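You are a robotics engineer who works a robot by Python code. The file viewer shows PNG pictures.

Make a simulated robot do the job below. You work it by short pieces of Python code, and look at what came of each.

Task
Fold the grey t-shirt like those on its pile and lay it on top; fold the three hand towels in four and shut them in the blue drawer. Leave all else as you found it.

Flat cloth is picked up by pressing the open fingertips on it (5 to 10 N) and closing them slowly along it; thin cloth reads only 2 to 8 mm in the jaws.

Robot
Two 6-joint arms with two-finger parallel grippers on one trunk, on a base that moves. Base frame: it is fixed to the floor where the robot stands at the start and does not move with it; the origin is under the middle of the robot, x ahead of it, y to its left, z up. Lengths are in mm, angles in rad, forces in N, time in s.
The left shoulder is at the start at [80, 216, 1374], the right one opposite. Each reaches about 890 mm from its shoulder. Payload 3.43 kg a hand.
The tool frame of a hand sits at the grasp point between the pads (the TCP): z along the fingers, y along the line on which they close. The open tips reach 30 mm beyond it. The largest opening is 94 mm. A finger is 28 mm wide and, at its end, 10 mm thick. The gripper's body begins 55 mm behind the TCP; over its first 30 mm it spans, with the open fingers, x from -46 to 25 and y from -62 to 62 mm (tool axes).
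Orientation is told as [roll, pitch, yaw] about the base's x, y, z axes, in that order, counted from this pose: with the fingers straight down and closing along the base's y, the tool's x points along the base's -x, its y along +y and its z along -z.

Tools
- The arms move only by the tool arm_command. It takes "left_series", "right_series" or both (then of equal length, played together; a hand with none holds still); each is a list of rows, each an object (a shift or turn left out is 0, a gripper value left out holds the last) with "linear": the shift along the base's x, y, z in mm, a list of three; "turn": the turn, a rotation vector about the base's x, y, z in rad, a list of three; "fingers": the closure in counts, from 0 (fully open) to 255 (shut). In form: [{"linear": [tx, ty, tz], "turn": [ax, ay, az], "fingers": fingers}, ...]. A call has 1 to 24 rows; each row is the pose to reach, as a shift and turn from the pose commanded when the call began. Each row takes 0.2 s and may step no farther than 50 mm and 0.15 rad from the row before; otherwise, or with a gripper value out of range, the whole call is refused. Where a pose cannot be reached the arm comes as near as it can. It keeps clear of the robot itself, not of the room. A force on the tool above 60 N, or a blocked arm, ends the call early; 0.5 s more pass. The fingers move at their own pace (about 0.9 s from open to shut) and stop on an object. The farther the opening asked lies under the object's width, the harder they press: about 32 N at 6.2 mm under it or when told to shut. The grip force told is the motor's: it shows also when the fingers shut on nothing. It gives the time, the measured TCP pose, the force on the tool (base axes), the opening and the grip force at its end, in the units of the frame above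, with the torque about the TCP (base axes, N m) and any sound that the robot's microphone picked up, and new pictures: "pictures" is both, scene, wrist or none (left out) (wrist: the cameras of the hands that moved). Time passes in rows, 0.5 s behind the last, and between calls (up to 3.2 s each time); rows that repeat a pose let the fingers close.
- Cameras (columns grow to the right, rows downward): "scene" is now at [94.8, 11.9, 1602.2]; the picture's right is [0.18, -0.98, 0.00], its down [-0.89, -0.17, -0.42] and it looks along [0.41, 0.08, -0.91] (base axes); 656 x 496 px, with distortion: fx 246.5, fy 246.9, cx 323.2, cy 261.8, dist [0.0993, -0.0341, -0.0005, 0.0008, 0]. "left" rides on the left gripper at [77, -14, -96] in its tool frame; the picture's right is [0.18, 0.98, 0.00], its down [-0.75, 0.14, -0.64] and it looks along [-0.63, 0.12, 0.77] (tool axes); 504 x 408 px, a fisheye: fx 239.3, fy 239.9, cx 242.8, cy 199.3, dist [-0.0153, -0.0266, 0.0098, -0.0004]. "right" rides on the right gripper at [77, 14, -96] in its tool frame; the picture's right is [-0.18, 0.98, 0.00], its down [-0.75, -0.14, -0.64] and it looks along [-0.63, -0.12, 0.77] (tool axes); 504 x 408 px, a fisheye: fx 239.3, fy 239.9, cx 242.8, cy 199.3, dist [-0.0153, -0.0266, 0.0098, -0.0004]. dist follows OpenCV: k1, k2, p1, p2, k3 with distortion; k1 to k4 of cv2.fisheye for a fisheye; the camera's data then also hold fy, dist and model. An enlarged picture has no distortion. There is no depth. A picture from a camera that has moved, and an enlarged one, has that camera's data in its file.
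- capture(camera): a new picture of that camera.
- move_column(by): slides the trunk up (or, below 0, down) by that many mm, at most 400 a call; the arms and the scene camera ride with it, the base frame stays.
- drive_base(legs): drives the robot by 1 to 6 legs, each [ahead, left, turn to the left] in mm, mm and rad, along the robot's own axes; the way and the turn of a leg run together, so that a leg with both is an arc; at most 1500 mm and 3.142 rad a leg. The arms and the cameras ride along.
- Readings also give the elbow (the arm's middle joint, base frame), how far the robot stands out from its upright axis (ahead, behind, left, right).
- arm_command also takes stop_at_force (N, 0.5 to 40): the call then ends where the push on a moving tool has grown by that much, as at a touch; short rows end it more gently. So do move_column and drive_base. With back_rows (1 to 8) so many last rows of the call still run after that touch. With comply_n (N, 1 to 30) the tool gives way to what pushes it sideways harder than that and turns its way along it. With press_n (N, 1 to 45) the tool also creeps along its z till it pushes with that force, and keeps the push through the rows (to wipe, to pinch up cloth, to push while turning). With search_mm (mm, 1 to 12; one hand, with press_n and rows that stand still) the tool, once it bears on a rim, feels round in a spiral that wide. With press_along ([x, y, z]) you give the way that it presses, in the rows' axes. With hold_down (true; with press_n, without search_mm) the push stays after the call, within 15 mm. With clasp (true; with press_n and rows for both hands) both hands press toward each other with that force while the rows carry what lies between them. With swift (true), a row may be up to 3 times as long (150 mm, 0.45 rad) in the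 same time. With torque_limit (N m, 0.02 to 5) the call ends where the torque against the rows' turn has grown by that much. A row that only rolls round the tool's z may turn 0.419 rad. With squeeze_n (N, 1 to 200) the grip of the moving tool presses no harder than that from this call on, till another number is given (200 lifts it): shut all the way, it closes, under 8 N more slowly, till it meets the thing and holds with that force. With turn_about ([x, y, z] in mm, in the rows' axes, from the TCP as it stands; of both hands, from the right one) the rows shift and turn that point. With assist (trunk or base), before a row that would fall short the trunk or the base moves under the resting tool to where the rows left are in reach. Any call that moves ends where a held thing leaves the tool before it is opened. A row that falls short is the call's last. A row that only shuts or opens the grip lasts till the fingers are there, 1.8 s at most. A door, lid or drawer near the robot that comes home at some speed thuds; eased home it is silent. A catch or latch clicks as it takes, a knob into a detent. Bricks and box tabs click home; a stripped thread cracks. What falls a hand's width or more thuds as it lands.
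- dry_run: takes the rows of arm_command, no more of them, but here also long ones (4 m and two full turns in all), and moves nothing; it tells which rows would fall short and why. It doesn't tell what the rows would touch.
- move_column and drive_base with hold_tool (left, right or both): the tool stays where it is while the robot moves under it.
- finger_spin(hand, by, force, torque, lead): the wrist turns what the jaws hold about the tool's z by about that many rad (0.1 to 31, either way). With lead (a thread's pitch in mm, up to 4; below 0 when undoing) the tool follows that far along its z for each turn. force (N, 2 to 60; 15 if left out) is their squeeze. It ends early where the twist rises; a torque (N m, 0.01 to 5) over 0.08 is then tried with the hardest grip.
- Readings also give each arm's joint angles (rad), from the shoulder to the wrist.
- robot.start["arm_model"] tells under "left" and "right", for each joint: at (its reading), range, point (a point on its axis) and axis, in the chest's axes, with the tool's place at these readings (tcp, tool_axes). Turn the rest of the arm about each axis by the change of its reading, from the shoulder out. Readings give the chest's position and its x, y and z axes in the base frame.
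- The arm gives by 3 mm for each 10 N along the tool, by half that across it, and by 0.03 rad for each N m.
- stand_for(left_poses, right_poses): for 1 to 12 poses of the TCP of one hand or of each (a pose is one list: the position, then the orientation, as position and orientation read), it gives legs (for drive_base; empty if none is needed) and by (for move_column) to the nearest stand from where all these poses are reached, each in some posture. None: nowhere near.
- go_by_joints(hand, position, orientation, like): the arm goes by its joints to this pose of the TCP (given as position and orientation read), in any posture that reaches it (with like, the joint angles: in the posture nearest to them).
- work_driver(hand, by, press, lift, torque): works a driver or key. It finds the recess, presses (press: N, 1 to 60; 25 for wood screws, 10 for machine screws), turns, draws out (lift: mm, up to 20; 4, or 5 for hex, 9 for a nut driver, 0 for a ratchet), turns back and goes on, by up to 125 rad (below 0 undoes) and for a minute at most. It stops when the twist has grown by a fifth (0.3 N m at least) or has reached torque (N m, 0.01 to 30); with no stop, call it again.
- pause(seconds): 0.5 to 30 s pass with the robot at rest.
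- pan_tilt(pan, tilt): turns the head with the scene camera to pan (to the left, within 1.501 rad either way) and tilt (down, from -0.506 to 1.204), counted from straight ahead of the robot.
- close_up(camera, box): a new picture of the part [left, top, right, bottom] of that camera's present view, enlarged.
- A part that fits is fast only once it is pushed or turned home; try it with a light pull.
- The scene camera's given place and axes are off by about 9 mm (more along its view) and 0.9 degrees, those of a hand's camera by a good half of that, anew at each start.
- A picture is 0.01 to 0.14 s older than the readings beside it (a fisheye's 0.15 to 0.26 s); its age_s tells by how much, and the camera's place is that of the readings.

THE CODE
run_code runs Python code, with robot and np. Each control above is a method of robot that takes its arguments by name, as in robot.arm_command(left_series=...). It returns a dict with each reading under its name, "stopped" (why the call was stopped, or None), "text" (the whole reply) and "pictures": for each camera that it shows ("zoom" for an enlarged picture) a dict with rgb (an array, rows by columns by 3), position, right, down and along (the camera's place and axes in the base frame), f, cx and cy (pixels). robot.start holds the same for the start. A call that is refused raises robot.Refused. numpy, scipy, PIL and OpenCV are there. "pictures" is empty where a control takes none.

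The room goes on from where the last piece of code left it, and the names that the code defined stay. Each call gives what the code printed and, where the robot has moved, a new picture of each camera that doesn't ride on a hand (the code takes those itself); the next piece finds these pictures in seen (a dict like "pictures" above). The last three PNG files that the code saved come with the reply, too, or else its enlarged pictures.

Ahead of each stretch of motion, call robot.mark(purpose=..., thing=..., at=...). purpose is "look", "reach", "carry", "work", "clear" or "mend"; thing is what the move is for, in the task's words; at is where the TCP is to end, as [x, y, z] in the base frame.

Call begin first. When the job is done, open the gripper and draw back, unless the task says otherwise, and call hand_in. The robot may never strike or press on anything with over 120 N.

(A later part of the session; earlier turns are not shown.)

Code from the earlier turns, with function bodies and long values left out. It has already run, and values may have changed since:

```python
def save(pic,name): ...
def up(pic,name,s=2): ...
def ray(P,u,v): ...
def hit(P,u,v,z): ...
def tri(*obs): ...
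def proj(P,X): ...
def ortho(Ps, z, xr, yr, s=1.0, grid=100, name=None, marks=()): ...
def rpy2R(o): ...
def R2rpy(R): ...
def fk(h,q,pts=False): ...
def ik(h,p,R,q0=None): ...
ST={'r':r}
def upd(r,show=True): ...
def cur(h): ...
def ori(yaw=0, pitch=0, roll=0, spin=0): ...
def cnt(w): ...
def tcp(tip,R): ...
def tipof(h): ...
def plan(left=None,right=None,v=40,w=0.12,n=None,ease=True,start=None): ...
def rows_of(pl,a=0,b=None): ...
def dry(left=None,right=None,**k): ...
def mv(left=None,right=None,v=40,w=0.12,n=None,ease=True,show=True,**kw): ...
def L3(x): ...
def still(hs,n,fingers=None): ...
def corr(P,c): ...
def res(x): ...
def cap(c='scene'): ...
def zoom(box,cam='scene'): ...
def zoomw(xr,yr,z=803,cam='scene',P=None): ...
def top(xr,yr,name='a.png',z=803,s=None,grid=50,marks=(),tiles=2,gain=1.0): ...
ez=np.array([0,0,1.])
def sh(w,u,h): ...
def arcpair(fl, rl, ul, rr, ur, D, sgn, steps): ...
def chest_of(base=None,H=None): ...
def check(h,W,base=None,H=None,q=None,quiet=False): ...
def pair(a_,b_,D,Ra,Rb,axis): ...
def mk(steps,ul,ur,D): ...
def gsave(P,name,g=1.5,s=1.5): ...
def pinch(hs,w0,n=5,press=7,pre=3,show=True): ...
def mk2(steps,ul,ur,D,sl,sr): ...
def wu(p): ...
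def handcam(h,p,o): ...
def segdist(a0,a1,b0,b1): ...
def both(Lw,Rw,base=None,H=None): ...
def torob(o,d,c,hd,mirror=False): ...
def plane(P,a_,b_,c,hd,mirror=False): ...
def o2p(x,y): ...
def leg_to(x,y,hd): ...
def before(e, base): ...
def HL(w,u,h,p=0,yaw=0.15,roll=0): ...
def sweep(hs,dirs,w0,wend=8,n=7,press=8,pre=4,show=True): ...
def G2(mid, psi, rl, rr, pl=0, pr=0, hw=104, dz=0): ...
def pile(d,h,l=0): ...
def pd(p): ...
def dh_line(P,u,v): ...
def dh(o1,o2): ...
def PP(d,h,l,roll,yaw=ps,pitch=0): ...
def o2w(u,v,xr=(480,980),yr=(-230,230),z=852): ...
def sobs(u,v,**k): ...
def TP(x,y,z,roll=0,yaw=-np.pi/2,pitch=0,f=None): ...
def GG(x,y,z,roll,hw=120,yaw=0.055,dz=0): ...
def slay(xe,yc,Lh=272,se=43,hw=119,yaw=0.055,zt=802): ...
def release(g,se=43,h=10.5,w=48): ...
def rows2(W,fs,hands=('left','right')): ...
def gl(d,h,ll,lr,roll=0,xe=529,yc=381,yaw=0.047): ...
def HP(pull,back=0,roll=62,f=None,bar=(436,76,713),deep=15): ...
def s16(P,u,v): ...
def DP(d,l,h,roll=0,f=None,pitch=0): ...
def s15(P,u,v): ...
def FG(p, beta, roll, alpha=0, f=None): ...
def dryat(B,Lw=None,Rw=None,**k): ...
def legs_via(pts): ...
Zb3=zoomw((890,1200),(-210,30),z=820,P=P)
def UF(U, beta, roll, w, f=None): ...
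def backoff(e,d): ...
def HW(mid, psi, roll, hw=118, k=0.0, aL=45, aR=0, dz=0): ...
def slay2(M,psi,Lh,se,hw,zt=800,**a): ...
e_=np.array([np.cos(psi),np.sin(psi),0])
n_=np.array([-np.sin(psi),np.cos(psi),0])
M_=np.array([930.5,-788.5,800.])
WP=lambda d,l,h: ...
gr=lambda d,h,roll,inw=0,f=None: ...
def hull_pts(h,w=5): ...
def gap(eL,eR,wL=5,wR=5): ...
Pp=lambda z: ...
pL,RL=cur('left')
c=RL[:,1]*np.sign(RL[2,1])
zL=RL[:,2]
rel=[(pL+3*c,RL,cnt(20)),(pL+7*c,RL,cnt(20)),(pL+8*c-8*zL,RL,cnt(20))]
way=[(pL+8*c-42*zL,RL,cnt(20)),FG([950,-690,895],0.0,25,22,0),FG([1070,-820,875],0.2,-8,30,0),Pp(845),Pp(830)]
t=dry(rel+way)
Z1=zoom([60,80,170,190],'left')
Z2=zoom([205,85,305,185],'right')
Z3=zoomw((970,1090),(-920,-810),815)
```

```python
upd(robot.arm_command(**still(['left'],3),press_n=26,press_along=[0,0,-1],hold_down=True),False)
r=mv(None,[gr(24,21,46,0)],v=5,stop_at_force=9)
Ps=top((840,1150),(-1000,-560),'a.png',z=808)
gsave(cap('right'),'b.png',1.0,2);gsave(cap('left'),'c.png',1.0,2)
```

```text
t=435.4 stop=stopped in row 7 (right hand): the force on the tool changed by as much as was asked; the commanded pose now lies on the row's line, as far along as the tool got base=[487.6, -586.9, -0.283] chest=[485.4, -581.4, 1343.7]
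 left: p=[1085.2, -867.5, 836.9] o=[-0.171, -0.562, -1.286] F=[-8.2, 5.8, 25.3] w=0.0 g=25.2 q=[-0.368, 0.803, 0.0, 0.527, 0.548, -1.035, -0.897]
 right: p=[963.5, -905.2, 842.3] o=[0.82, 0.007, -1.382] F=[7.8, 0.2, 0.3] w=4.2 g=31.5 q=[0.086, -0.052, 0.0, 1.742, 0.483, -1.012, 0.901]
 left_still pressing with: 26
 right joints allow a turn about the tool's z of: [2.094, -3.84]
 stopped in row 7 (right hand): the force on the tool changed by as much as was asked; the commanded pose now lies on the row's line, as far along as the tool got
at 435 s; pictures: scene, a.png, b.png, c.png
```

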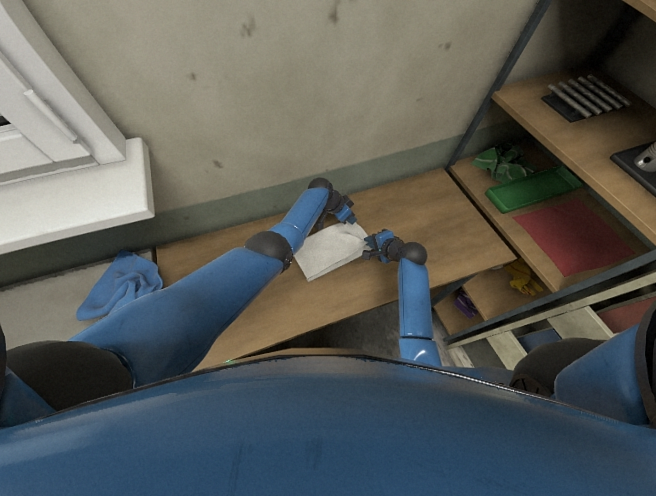

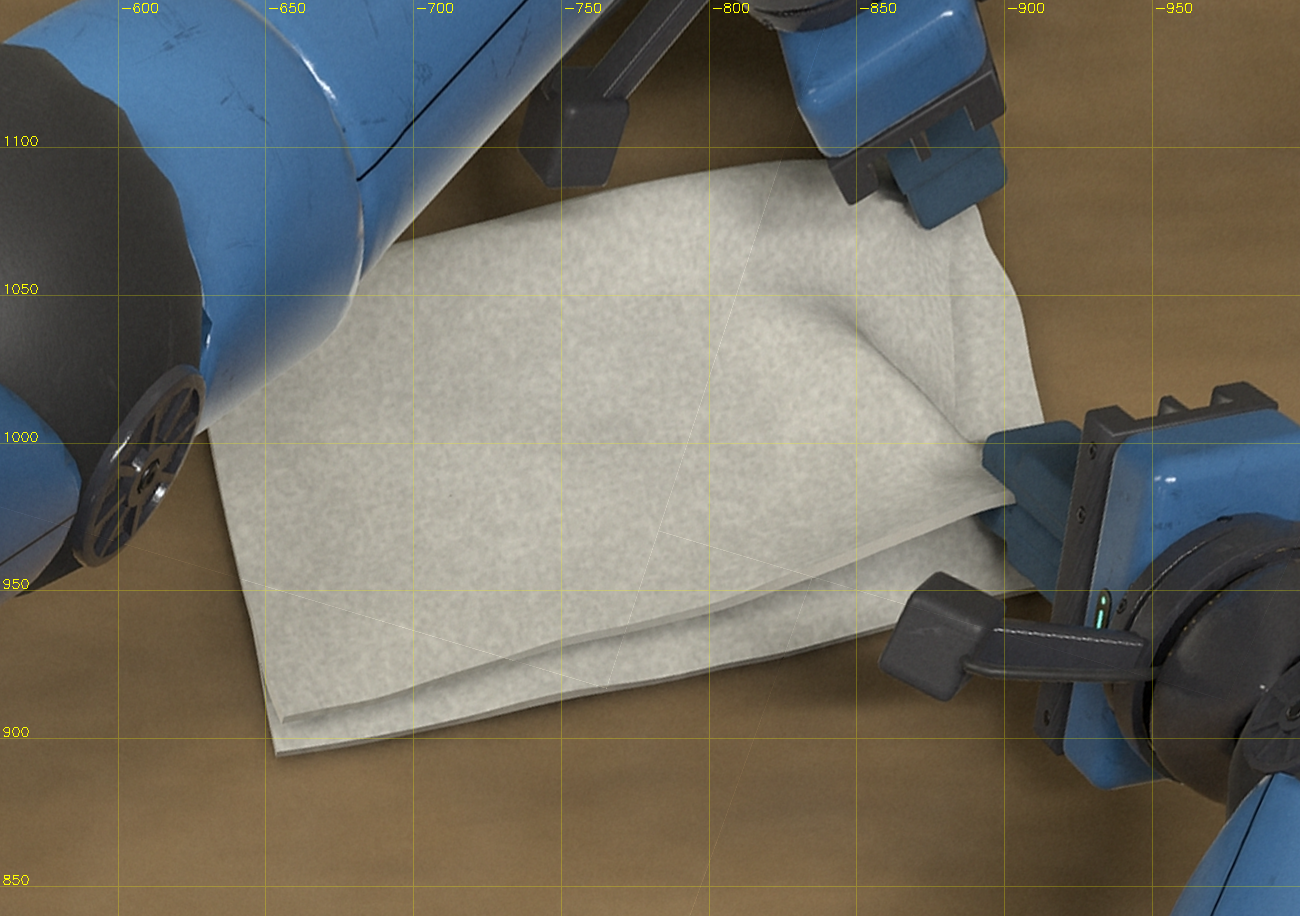

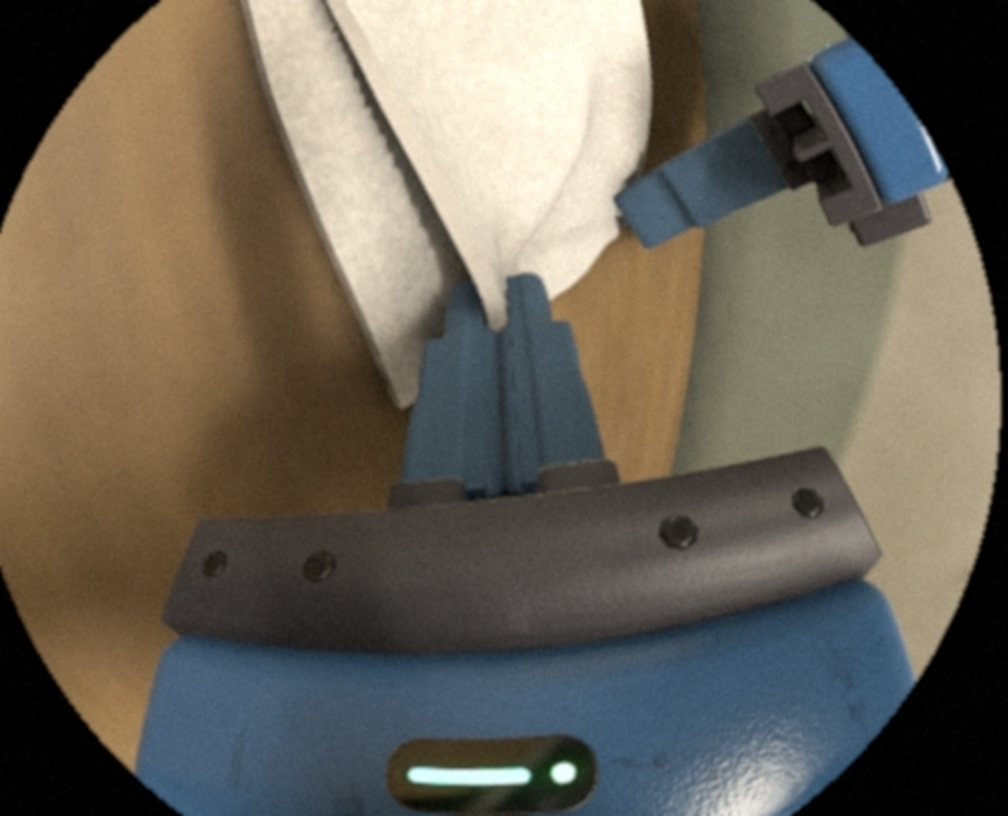

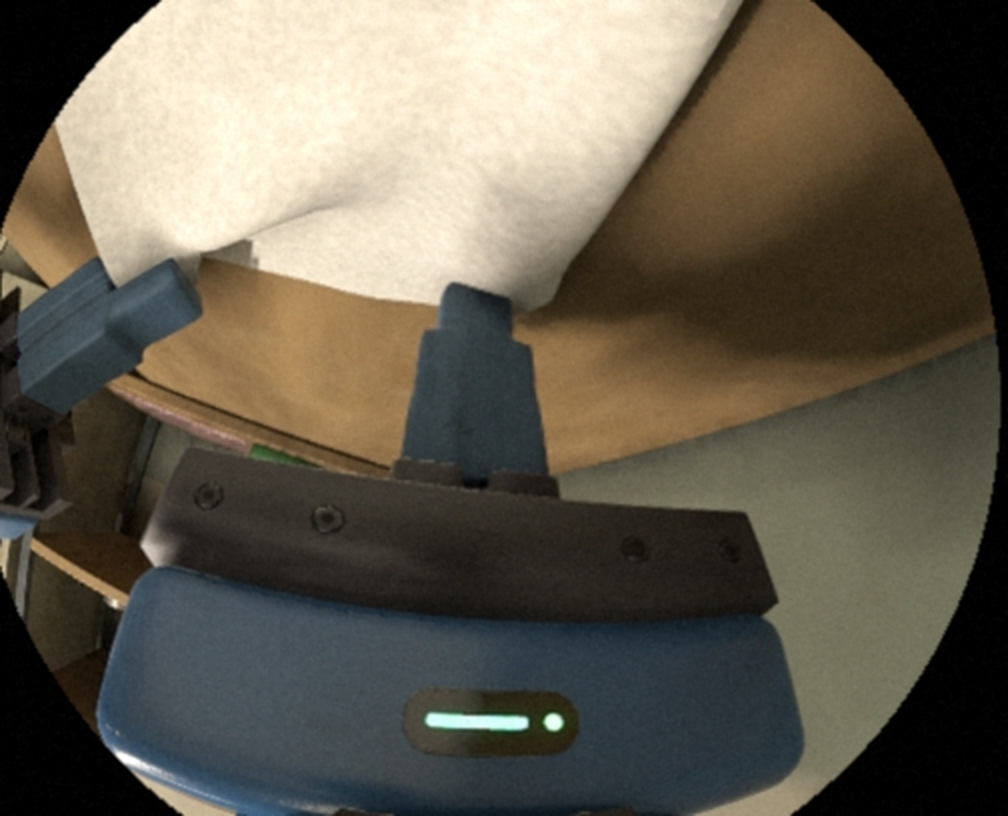

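```python
pR,RR=cur('right');cR=RR[:,1]*np.sign(RR[2,1])
upd(robot.arm_command(**rows2([((pR+1.5*cR,RR),),((pR+3*cR,RR),),((pR+3*cR,RR),)],[cnt(16)]*3,hands=('right',))))
Ps=top((900,1120),(-960,-720),'a.png',z=808)
Z2=zoom([195,75,315,195],'right');gsave(Z2,'b.png',0.8,2);gsave(cap('left'),'c.png',1.0,2)
```

```text
t=437.4 stop=None base=[487.7, -586.9, -0.283] chest=[484.7, -581.6, 1343.7]
 left: p=[1086.1, -868.0, 836.9] o=[-0.171, -0.562, -1.286] F=[-5.8, 3.5, 24.9] w=0.0 g=24.6 q=[-0.367, 0.812, 0.0, 0.504, 0.552, -1.023, -0.902]
 right: p=[966.0, -905.4, 842.8] o=[0.803, 0.007, -1.368] F=[0.5, -1.5, 0.3] w=16.2 g=0.1 q=[0.084, -0.037, 0.0, 1.733, 0.475, -1.04, 0.901]
 left_still pressing with: 26
 right joints allow a turn about the tool's z of: [2.094, -3.84]
at 437 s; pictures: scene, a.png, b.png, c.png
```

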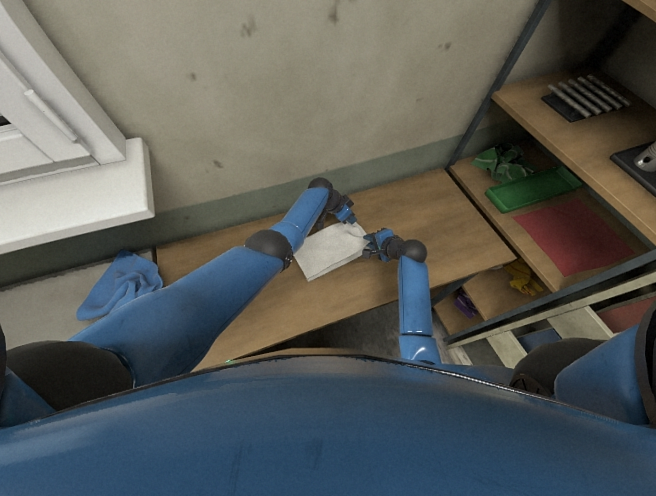

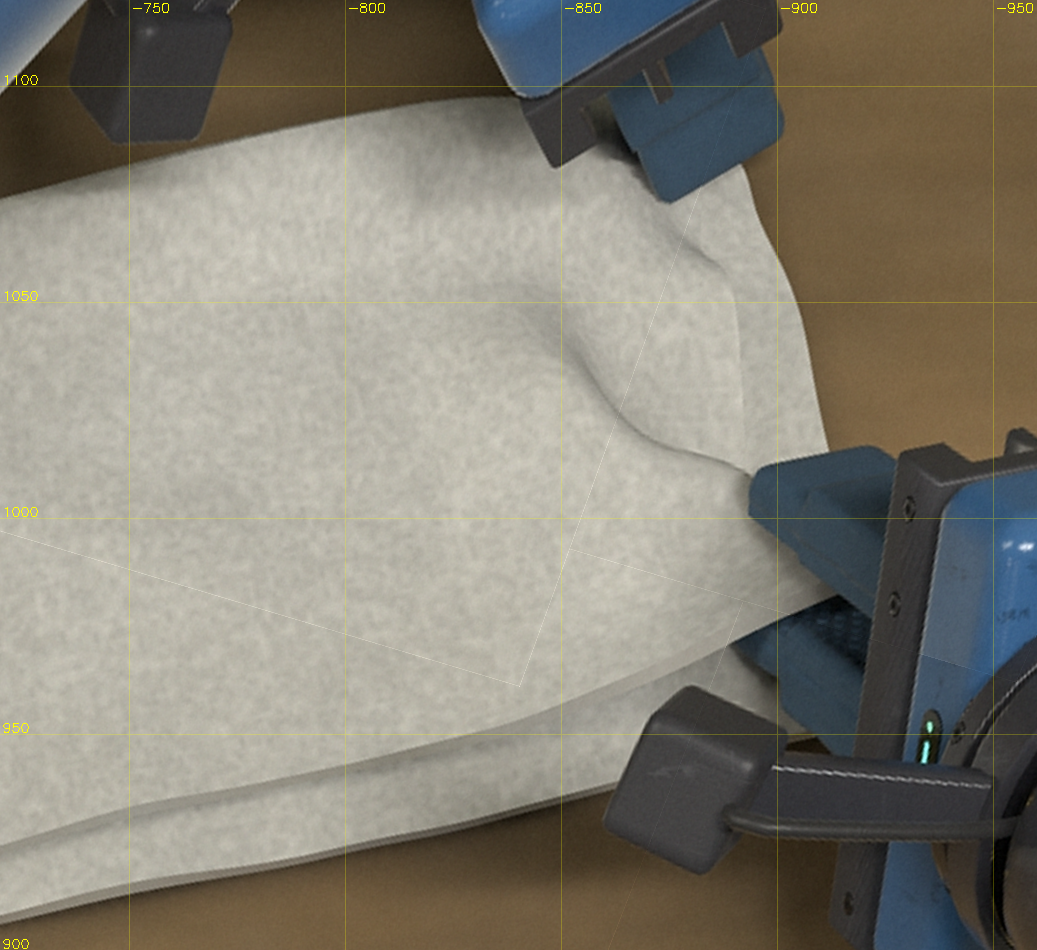

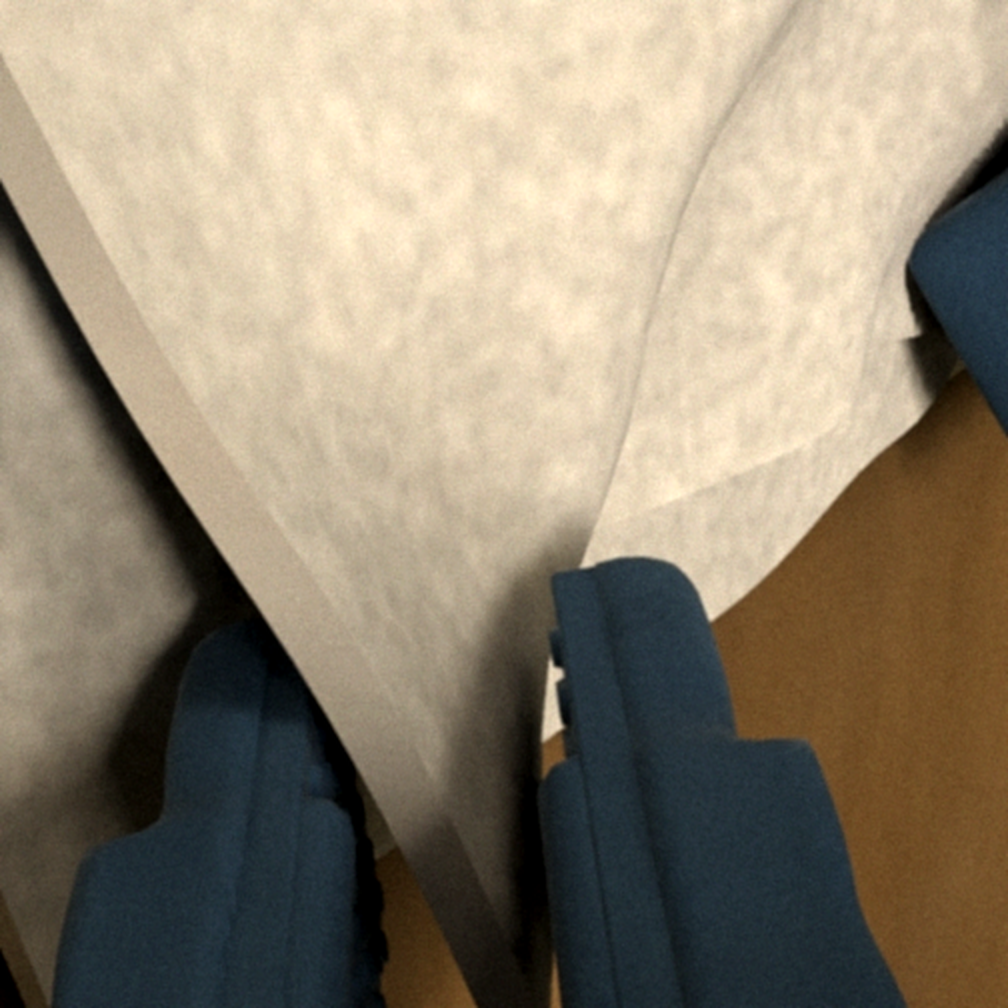

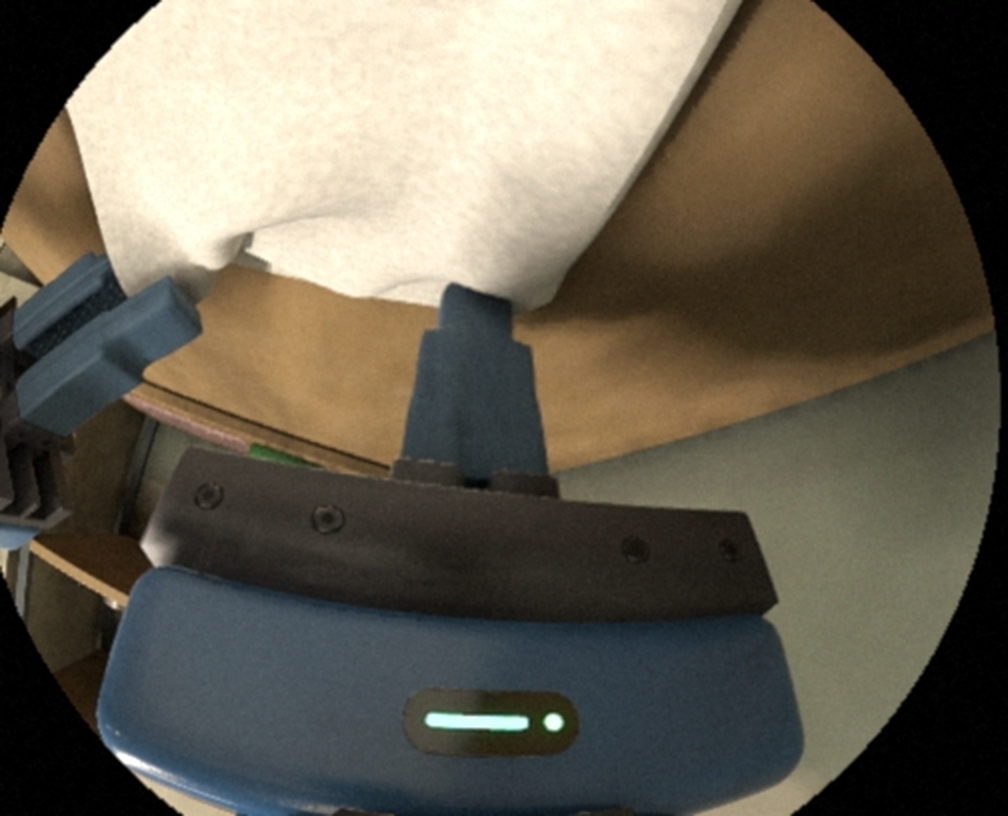

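```python
Z1=zoom([40,85,160,205],'left');gsave(Z1,'a.png',0.9,2)
gsave(cap('right'),'b.png',1.0,2)
```

```text
at 437 s; pictures: a.png, b.png
```

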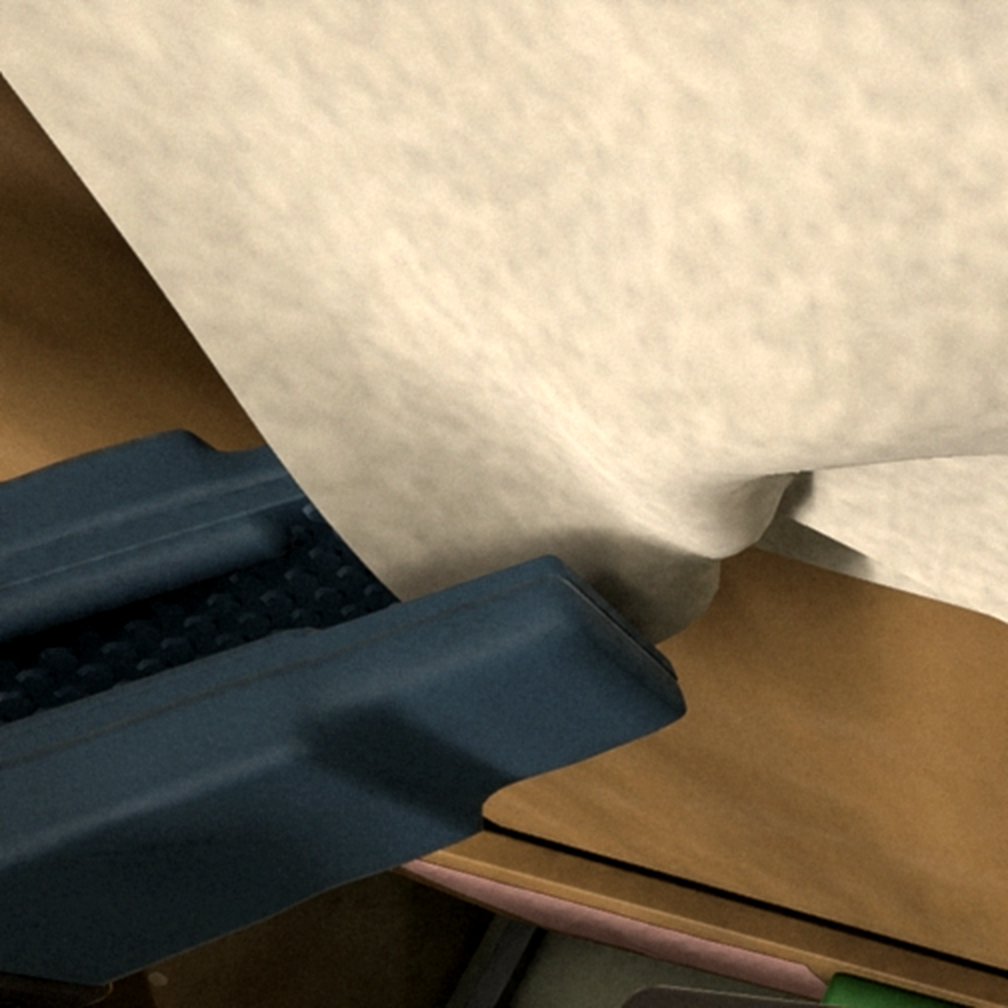

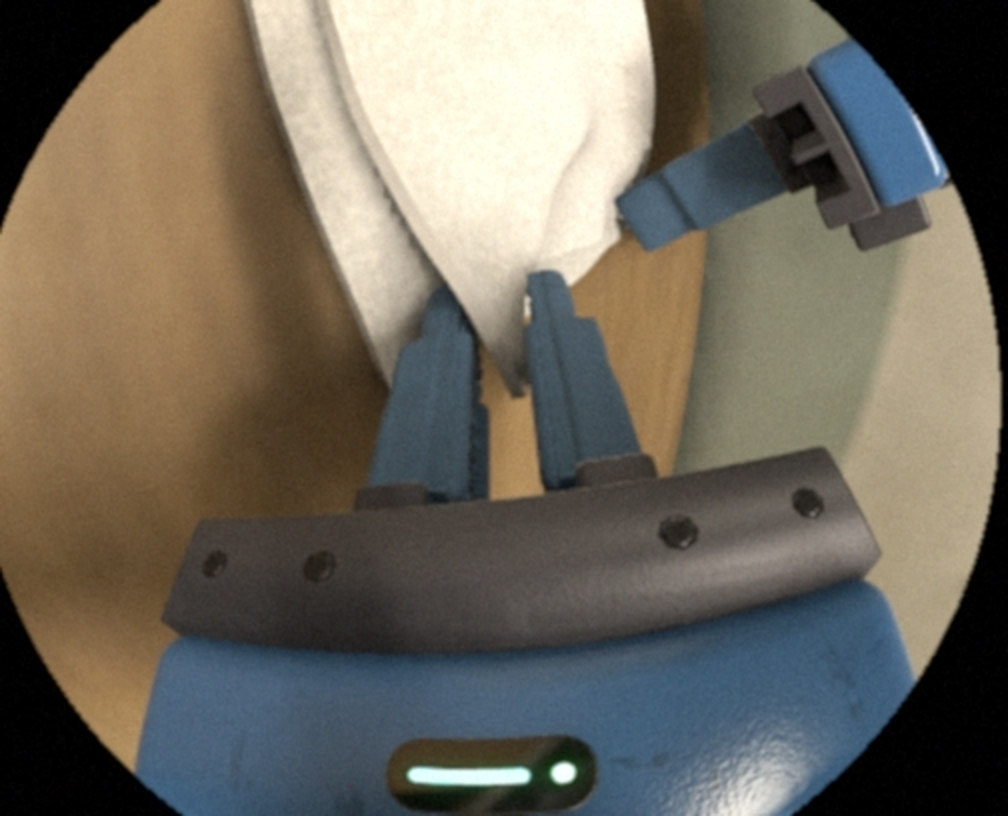

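```python
pR,RR=cur('right')
upd(robot.arm_command(**rows2([((pR-3*n_,RR),),((pR-6*n_,RR),),((pR-6*n_,RR),),((pR-6*n_,RR),)],[cnt(16),255,255,255],hands=('right',))))
print((tipof('right')-M_)@np.c_[e_,n_,ez])
r=mv(None,[gr(8,20,46,-4)],v=5,stop_at_force=5)
print((tipof('right')-M_)@np.c_[e_,n_,ez])
Ps=top((900,1120),(-960,-720),'a.png',z=808)
gsave(cap('right'),'b.png',1.0,2);gsave(cap('left'),'c.png',1.0,2)
```

```text
t=438.3 stop=None base=[487.7, -586.9, -0.283] chest=[484.6, -581.7, 1343.7]
 left: p=[1086.2, -868.0, 836.9] o=[-0.171, -0.564, -1.285] F=[-5.5, 3.2, 24.5] w=0.0 g=24.7 q=[-0.367, 0.813, 0.0, 0.503, 0.553, -1.023, -0.904]
 right: p=[966.7, -911.6, 842.7] o=[0.805, 0.007, -1.37] F=[0.2, 0.0, 0.9] w=3.0 g=30.5 q=[0.099, -0.028, 0.0, 1.724, 0.485, -1.044, 0.883]
 left_mean force: [-5.53, 3.16, 24.5]
 left_still pressing with: 26
 right_mean force: [-0.2, 0.27, 0.4]
 right joints allow a turn about the tool's z of: [2.094, -3.84]
[  32.647 -127.675   21.907]
t=440.0 stop=stopped in row 6 (right hand): the force on the tool changed by as much as was asked; the commanded pose now lies on the row's line, as far along as the tool got base=[487.7, -586.9, -0.283] chest=[484.7, -581.8, 1343.7]
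 left: p=[1086.2, -868.1, 836.9] o=[-0.171, -0.564, -1.285] F=[-5.6, 3.2, 24.8] w=0.0 g=25.1 q=[-0.367, 0.813, 0.0, 0.503, 0.553, -1.023, -0.904]
 right: p=[951.3, -913.8, 841.3] o=[0.805, 0.002, -1.372] F=[0.6, 1.7, -0.3] w=3.0 g=30.5 q=[0.12, -0.068, 0.0, 1.761, 0.494, -1.047, 0.86]
 left_still pressing with: 26
 right joints allow a turn about the tool's z of: [2.094, -3.84]
 stopped in row 6 (right hand): the force on the tool changed by as much as was asked; the commanded pose now lies on the row's line, as far along as the tool got
[  17.117 -126.919   20.507]
at 440 s; pictures: scene, a.png, b.png, c.png
```

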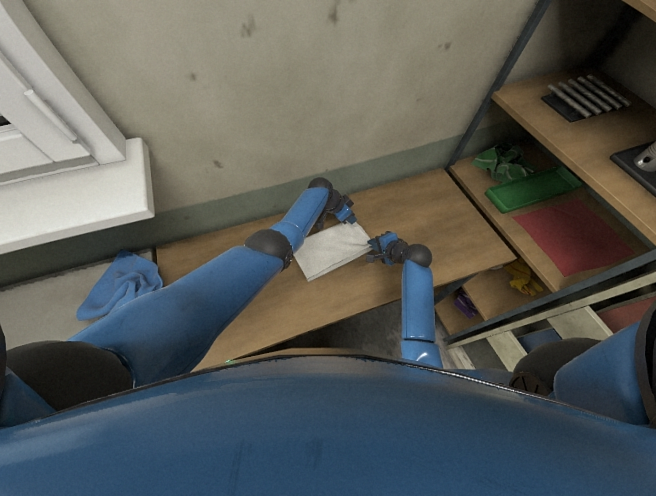

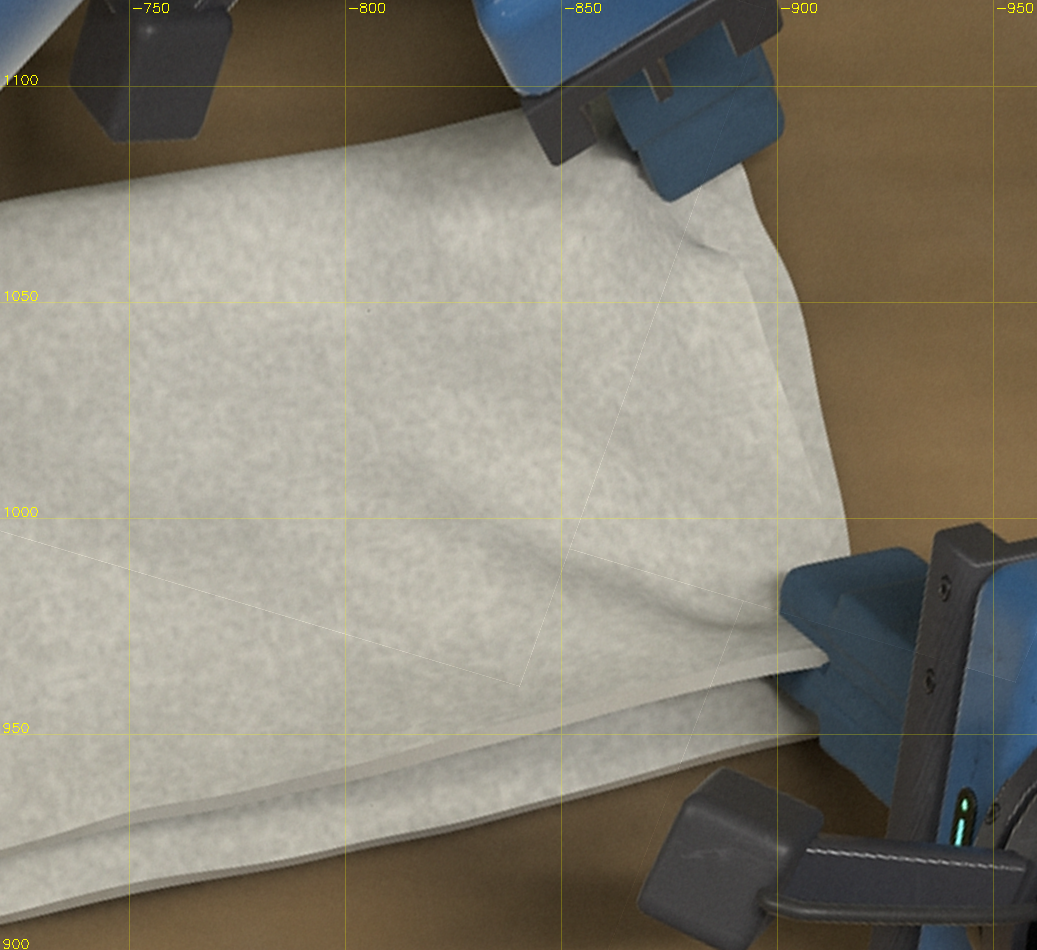

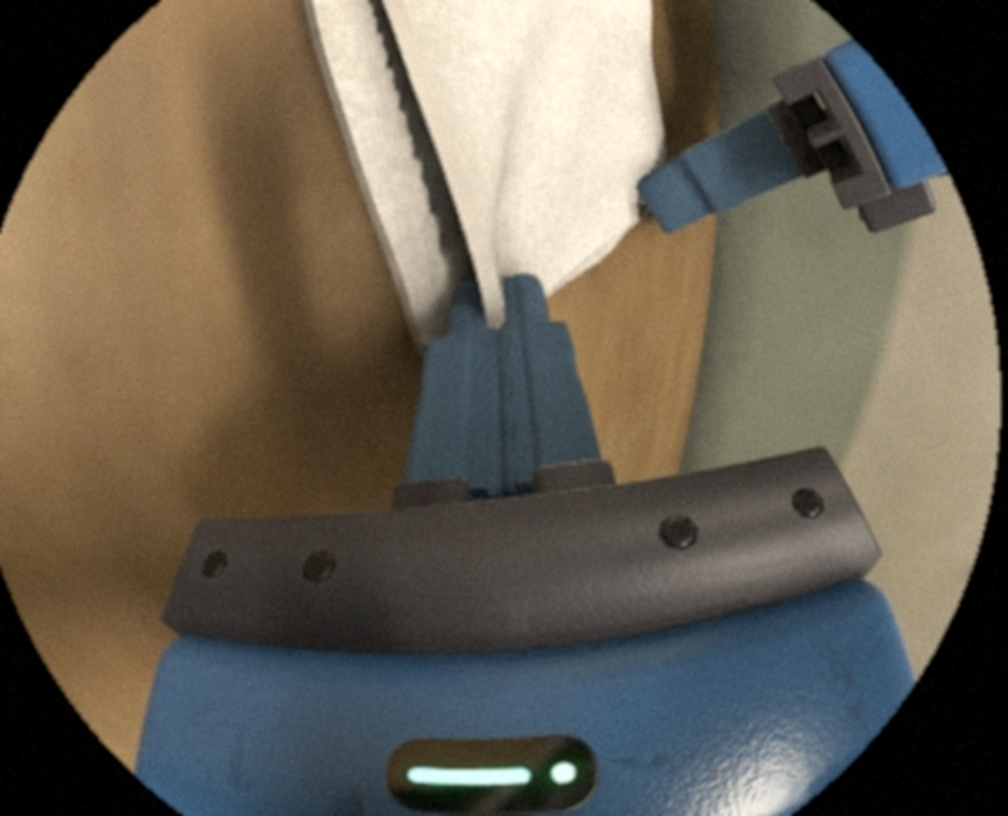

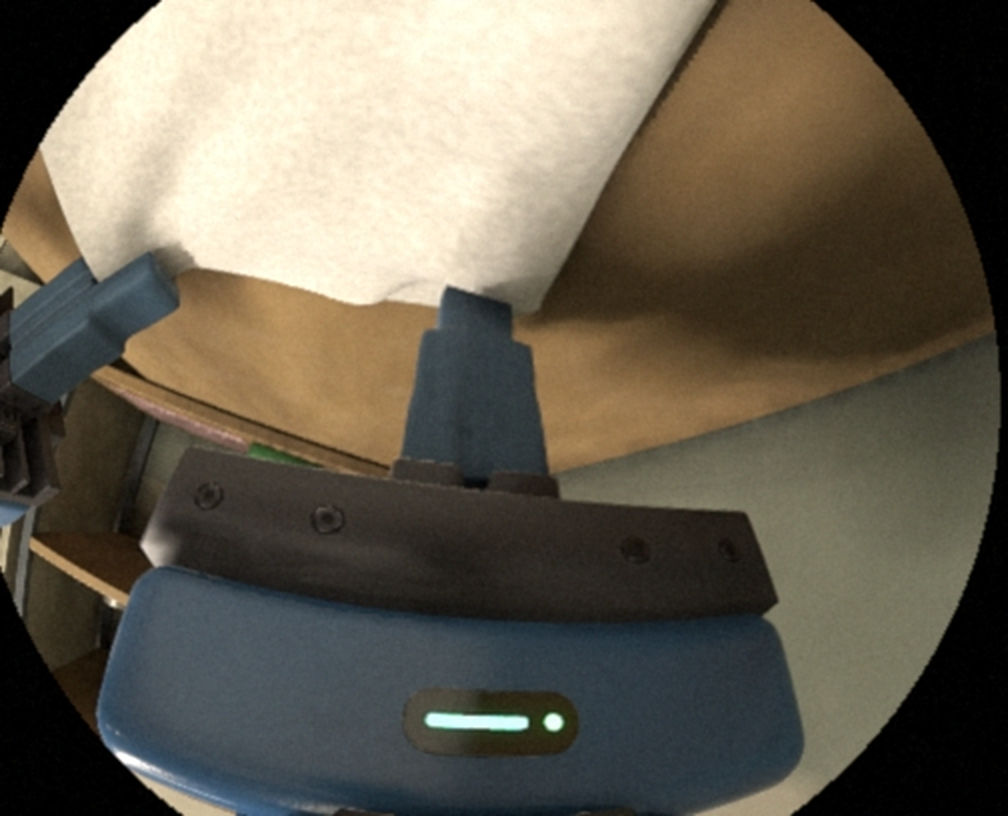

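```python
mv(None,[gr(9,19,46,-4)],v=5,ease=False,show=False)
print(ST['r']['right_force'])
pR,RR=cur('right');cR=RR[:,1]*np.sign(RR[2,1]);zR=RR[:,2]
rel=[(pR+3*cR,RR),(pR+7*cR,RR),(pR+8*cR-8*zR,RR)]
robot.mark(purpose='clear',thing='white hand towel',at=L3(pR-60*zR+[-30,0,110]))
upd(robot.arm_command(**rows2([(x,) for x in rel],[cnt(22)]*3,hands=('right',))),False)
pL,RL=cur('left')
Lw=[(pL+[0,0,8],RL),(pL+[-5,15,60],RL),FG([1010,-660,960],0.1,5,15),FG([960,-500,1000],0.0,15,0)]
Rw=[(pR+8*cR-45*zR,RR),(pR+8*cR-70*zR+[0,0,20],RR),FG([925,-940,960],0.1,30,0),FG([900,-950,1000],-0.1,22,0)]
t=dry(Lw,Rw)
if 'every row' in t:
    r=mv(Lw,Rw,v=42)
    Ps=top((840,1150),(-1000,-560),'a.png',z=808)
```

```text
[7.7, 2.6, 0.8]
14 rows: left hand would fall short: row 10, 11, 12, 13, 14 (row 10: joint 5 at its end (1 is at the shoulder); short by 40.0 mm and 0.07 rad; the last pose is in reach with the trunk moved by 100.0 mm; with assist the robot looks for a place from which the rows are in reach)
right hand would fall short: row 13, 14 (row 13: joint 5 at its end (1 is at the shoulder); short by 8.0 mm and 0.035 rad; the last pose is in reach with the trunk moved by 50.0 mm; with assist the robot looks for a place from which the rows are in reach)
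at 442 s; pictures: scene
```

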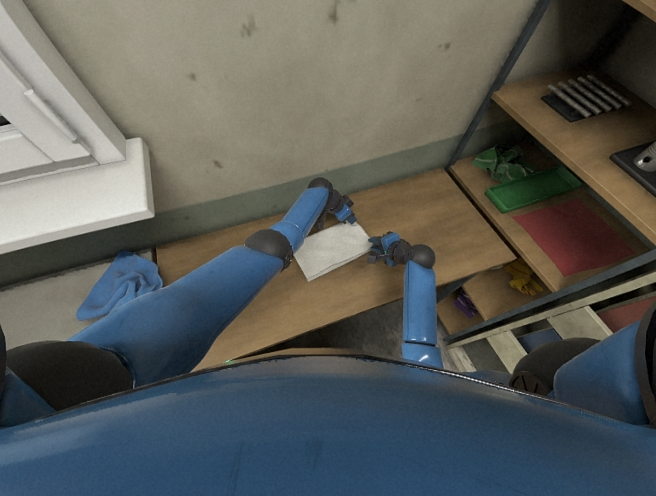

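```python
Lw=[(pL+[0,0,8],RL),(pL+[-5,15,60],RL),FG([1030,-690,925],0.1,12,15),FG([990,-540,935],-0.1,28,0)]
Rw=[(pR+8*cR-45*zR,RR),(pR+8*cR-70*zR+[0,0,15],RR),FG([915,-940,915],0.1,36,0),FG([890,-950,935],-0.1,30,0)]
t=dry(Lw,Rw)
if 'every row' in t:
    r=mv(Lw,Rw,v=42)
    Ps=top((840,1150),(-1000,-560),'a.png',z=808)
```

```text
13 rows: every row is in reach
t=445.6 stop=None base=[487.7, -586.9, -0.283] chest=[488.4, -583.6, 1343.6]
 left: p=[974.6, -537.6, 948.6] o=[0.492, 0.009, -1.665] F=[1.1, 1.1, 0.3] w=0.0 g=25.2 q=[-0.192, -0.098, 0.0, 2.272, -0.187, -1.714, -1.26]
 right: p=[874.9, -947.9, 961.1] o=[0.518, 0.0, -1.669] F=[1.3, -0.3, -1.1] w=21.9 g=0.0 q=[0.147, -0.047, 0.0, 2.255, 0.166, -1.712, 1.3]
 left joints allow a turn about the tool's z of: [1.745, -4.189]
 right joints allow a turn about the tool's z of: [1.571, -4.189]
at 446 s; pictures: scene, a.png
```

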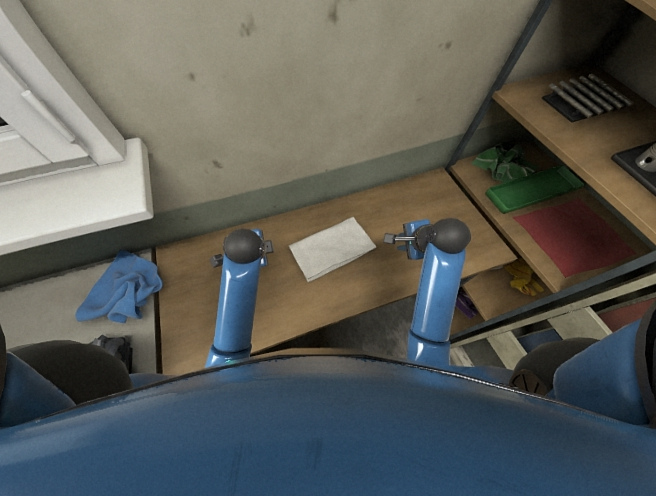

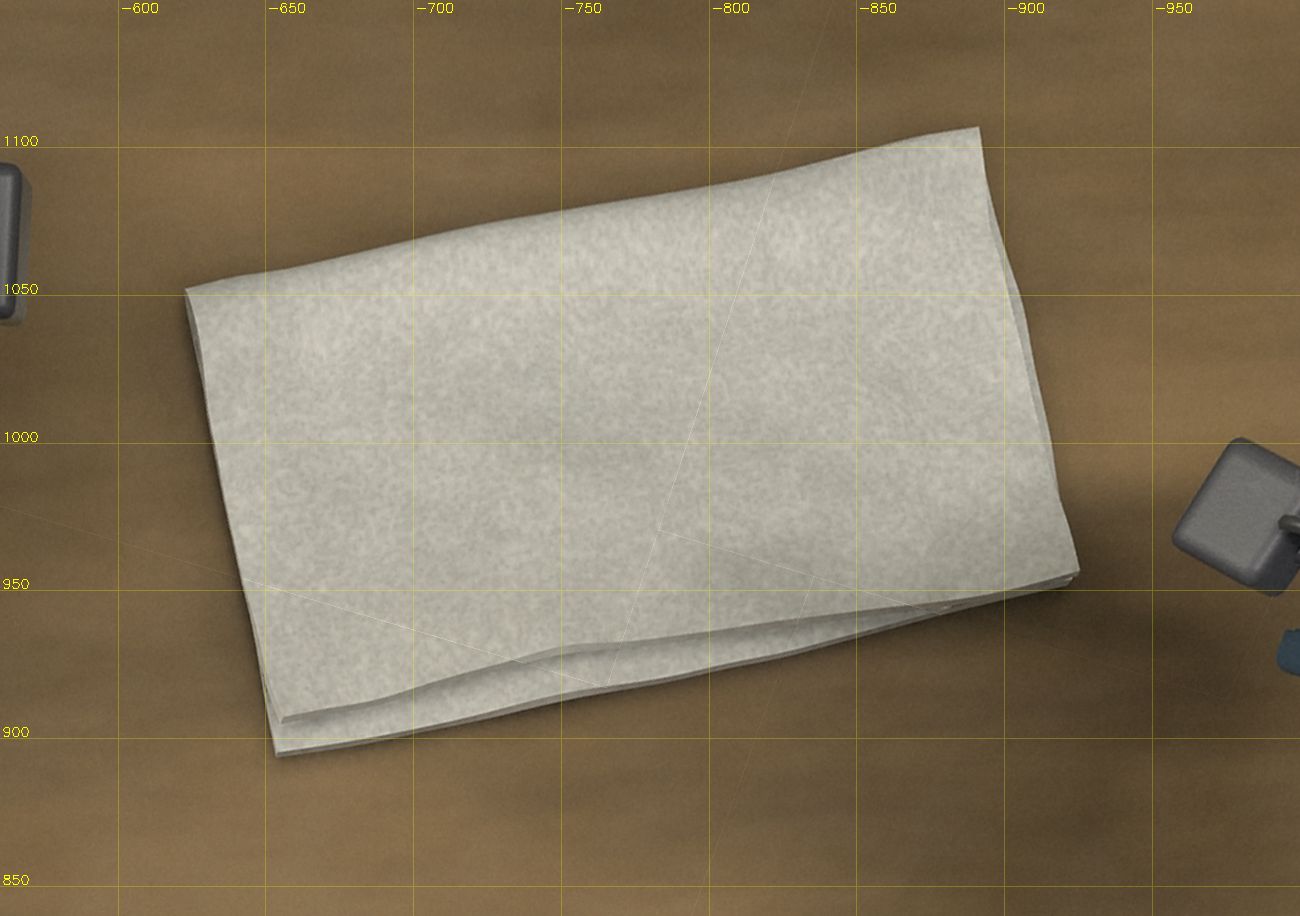

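```python
Ps=top((860,1220),(-260,80),'a.png',z=810,gain=1.2)
Zb4=zoomw((900,1200),(-230,50),815);gsave(Zb4,'b.png',1.2,1.5)
gsave(Zb3,'c.png',1.2,1.5);print(Zb3['position'],Zb4['position'])
```

```text
[ 578.69  -571.859 1588.479] [ 577.323 -609.806 1577.587]
at 446 s; pictures: a.png, b.png, c.png
```

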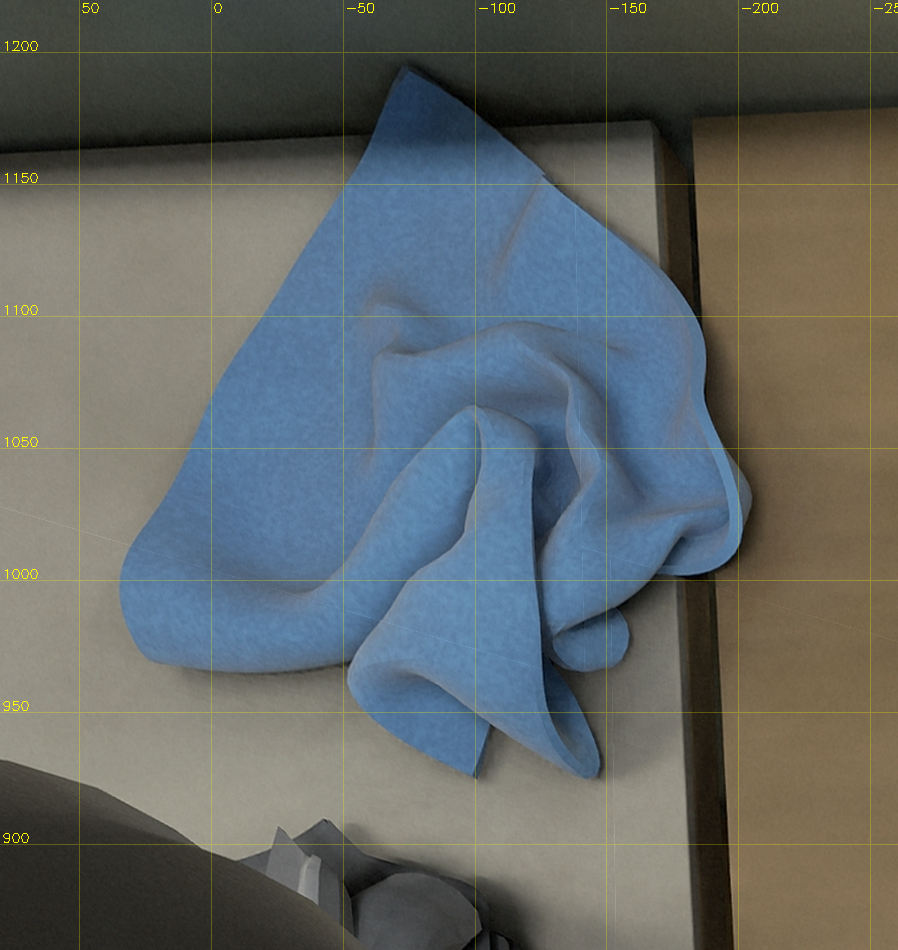

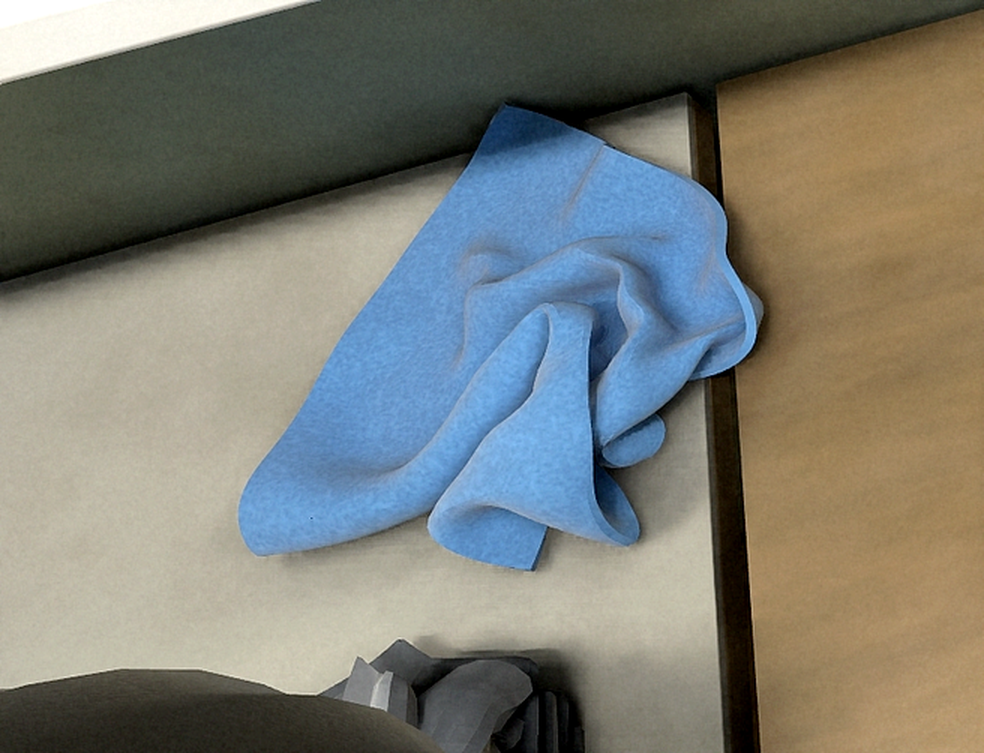

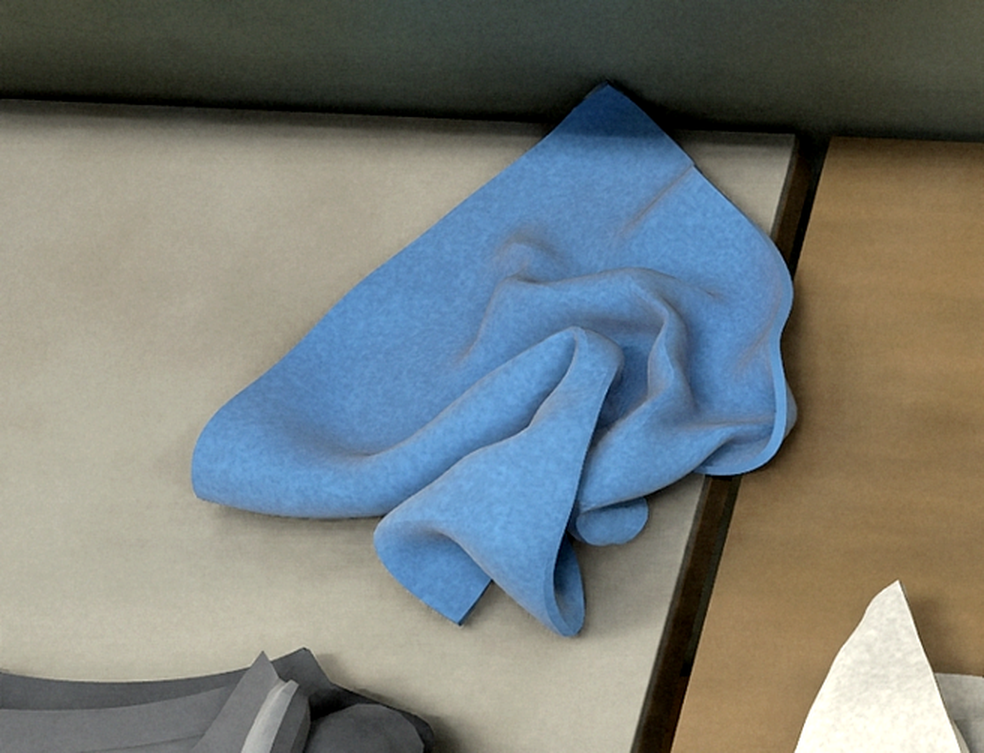

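```python
print(robot.start.get('stands out'))
E=(290,-420,0.0)
check('left',[FG([945,-90,803],0.45,10),FG([900,-280,1050],0.1,45),FG([790,-400,1250],0,70)],E,1344)
check('left',[FG([945,-90,803],0.45,10),FG([900,-280,1050],0.1,45),FG([790,-400,1250],0,70)],E,1450)
lg=legs_via([(420,-490,-0.2),E]);print(lg)
robot.mark(purpose='reach',thing='blue hand towel',at=[760,-240,950])
upd(robot.drive_base(legs=lg))
Zb5=zoomw((900,1200),(-230,50),815);gsave(Zb5,'a.png',1.2,1.5)
Zb6=zoomw((910,1010),(-160,-40),815);gsave(Zb6,'b.png',1.2,1.5)
```

```text
[520.0, 330.0, 330.0, 300.0]
left [940.3, -92.3, 832.5] err 0.0 [ 0.18  0.58  0.    1.03 -0.05 -1.44 -1.3 ] elbow [ 595. -164. 1061.] wrist [ 908. -108. 1034.]
left [878.9, -282.1, 1071.2] err 0.0 [-0.25  0.28  0.    2.12 -0.24 -1.65 -1.34] elbow [ 501. -238. 1006.] wrist [ 735. -297. 1216.]
left [761.8, -400.0, 1260.3] err 0.0 [-0.78  0.41  0.    2.53 -0.74 -1.77 -1.43] elbow [ 497. -330. 1027.] wrist [ 569. -400. 1330.]
left [940.3, -92.3, 832.5] err 2.6 [ 0.18  0.82  0.    0.22 -0.06 -0.86 -1.26] elbow [ 655. -153. 1229.] wrist [ 905. -108. 1035.]
left [878.9, -282.1, 1071.2] err 0.0 [-0.25  0.12  0.    1.95 -0.25 -1.33 -1.26] elbow [ 448. -224. 1095.] wrist [ 735. -297. 1216.]
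left [761.8, -400.0, 1260.3] err 0.0 [-0.78  0.08  0.    2.45 -0.72 -1.46 -1.15] elbow [ 417. -251. 1092.] wrist [ 569. -400. 1330.]
[[-88.8, 74.5, 0.083], [-136.6, 56.8, 0.2]]
t=449.9 stop=stopped in leg 2: the robot was blocked (the scanner: something stands in the base's way); the commanded pose is now the measured one base=[392.7, -467.4, -0.158] chest=[394.2, -472.3, 1343.6]
 left: p=[870.5, -365.4, 948.9] o=[0.492, 0.009, -1.539] F=[0.9, 2.8, 0.1] w=0.0 g=25.3 q=[-0.192, -0.098, 0.0, 2.274, -0.187, -1.716, -1.26]
 right: p=[823.7, -785.0, 961.0] o=[0.518, 0.0, -1.543] F=[1.0, -1.1, 0.2] w=21.9 g=0.0 q=[0.147, -0.045, 0.0, 2.255, 0.166, -1.712, 1.3]
 stops so far: 1
 stopped in leg 2: the robot was blocked (the scanner: something stands in the base's way); the commanded pose is now the measured one
at 450 s; pictures: scene, a.png, b.png
```

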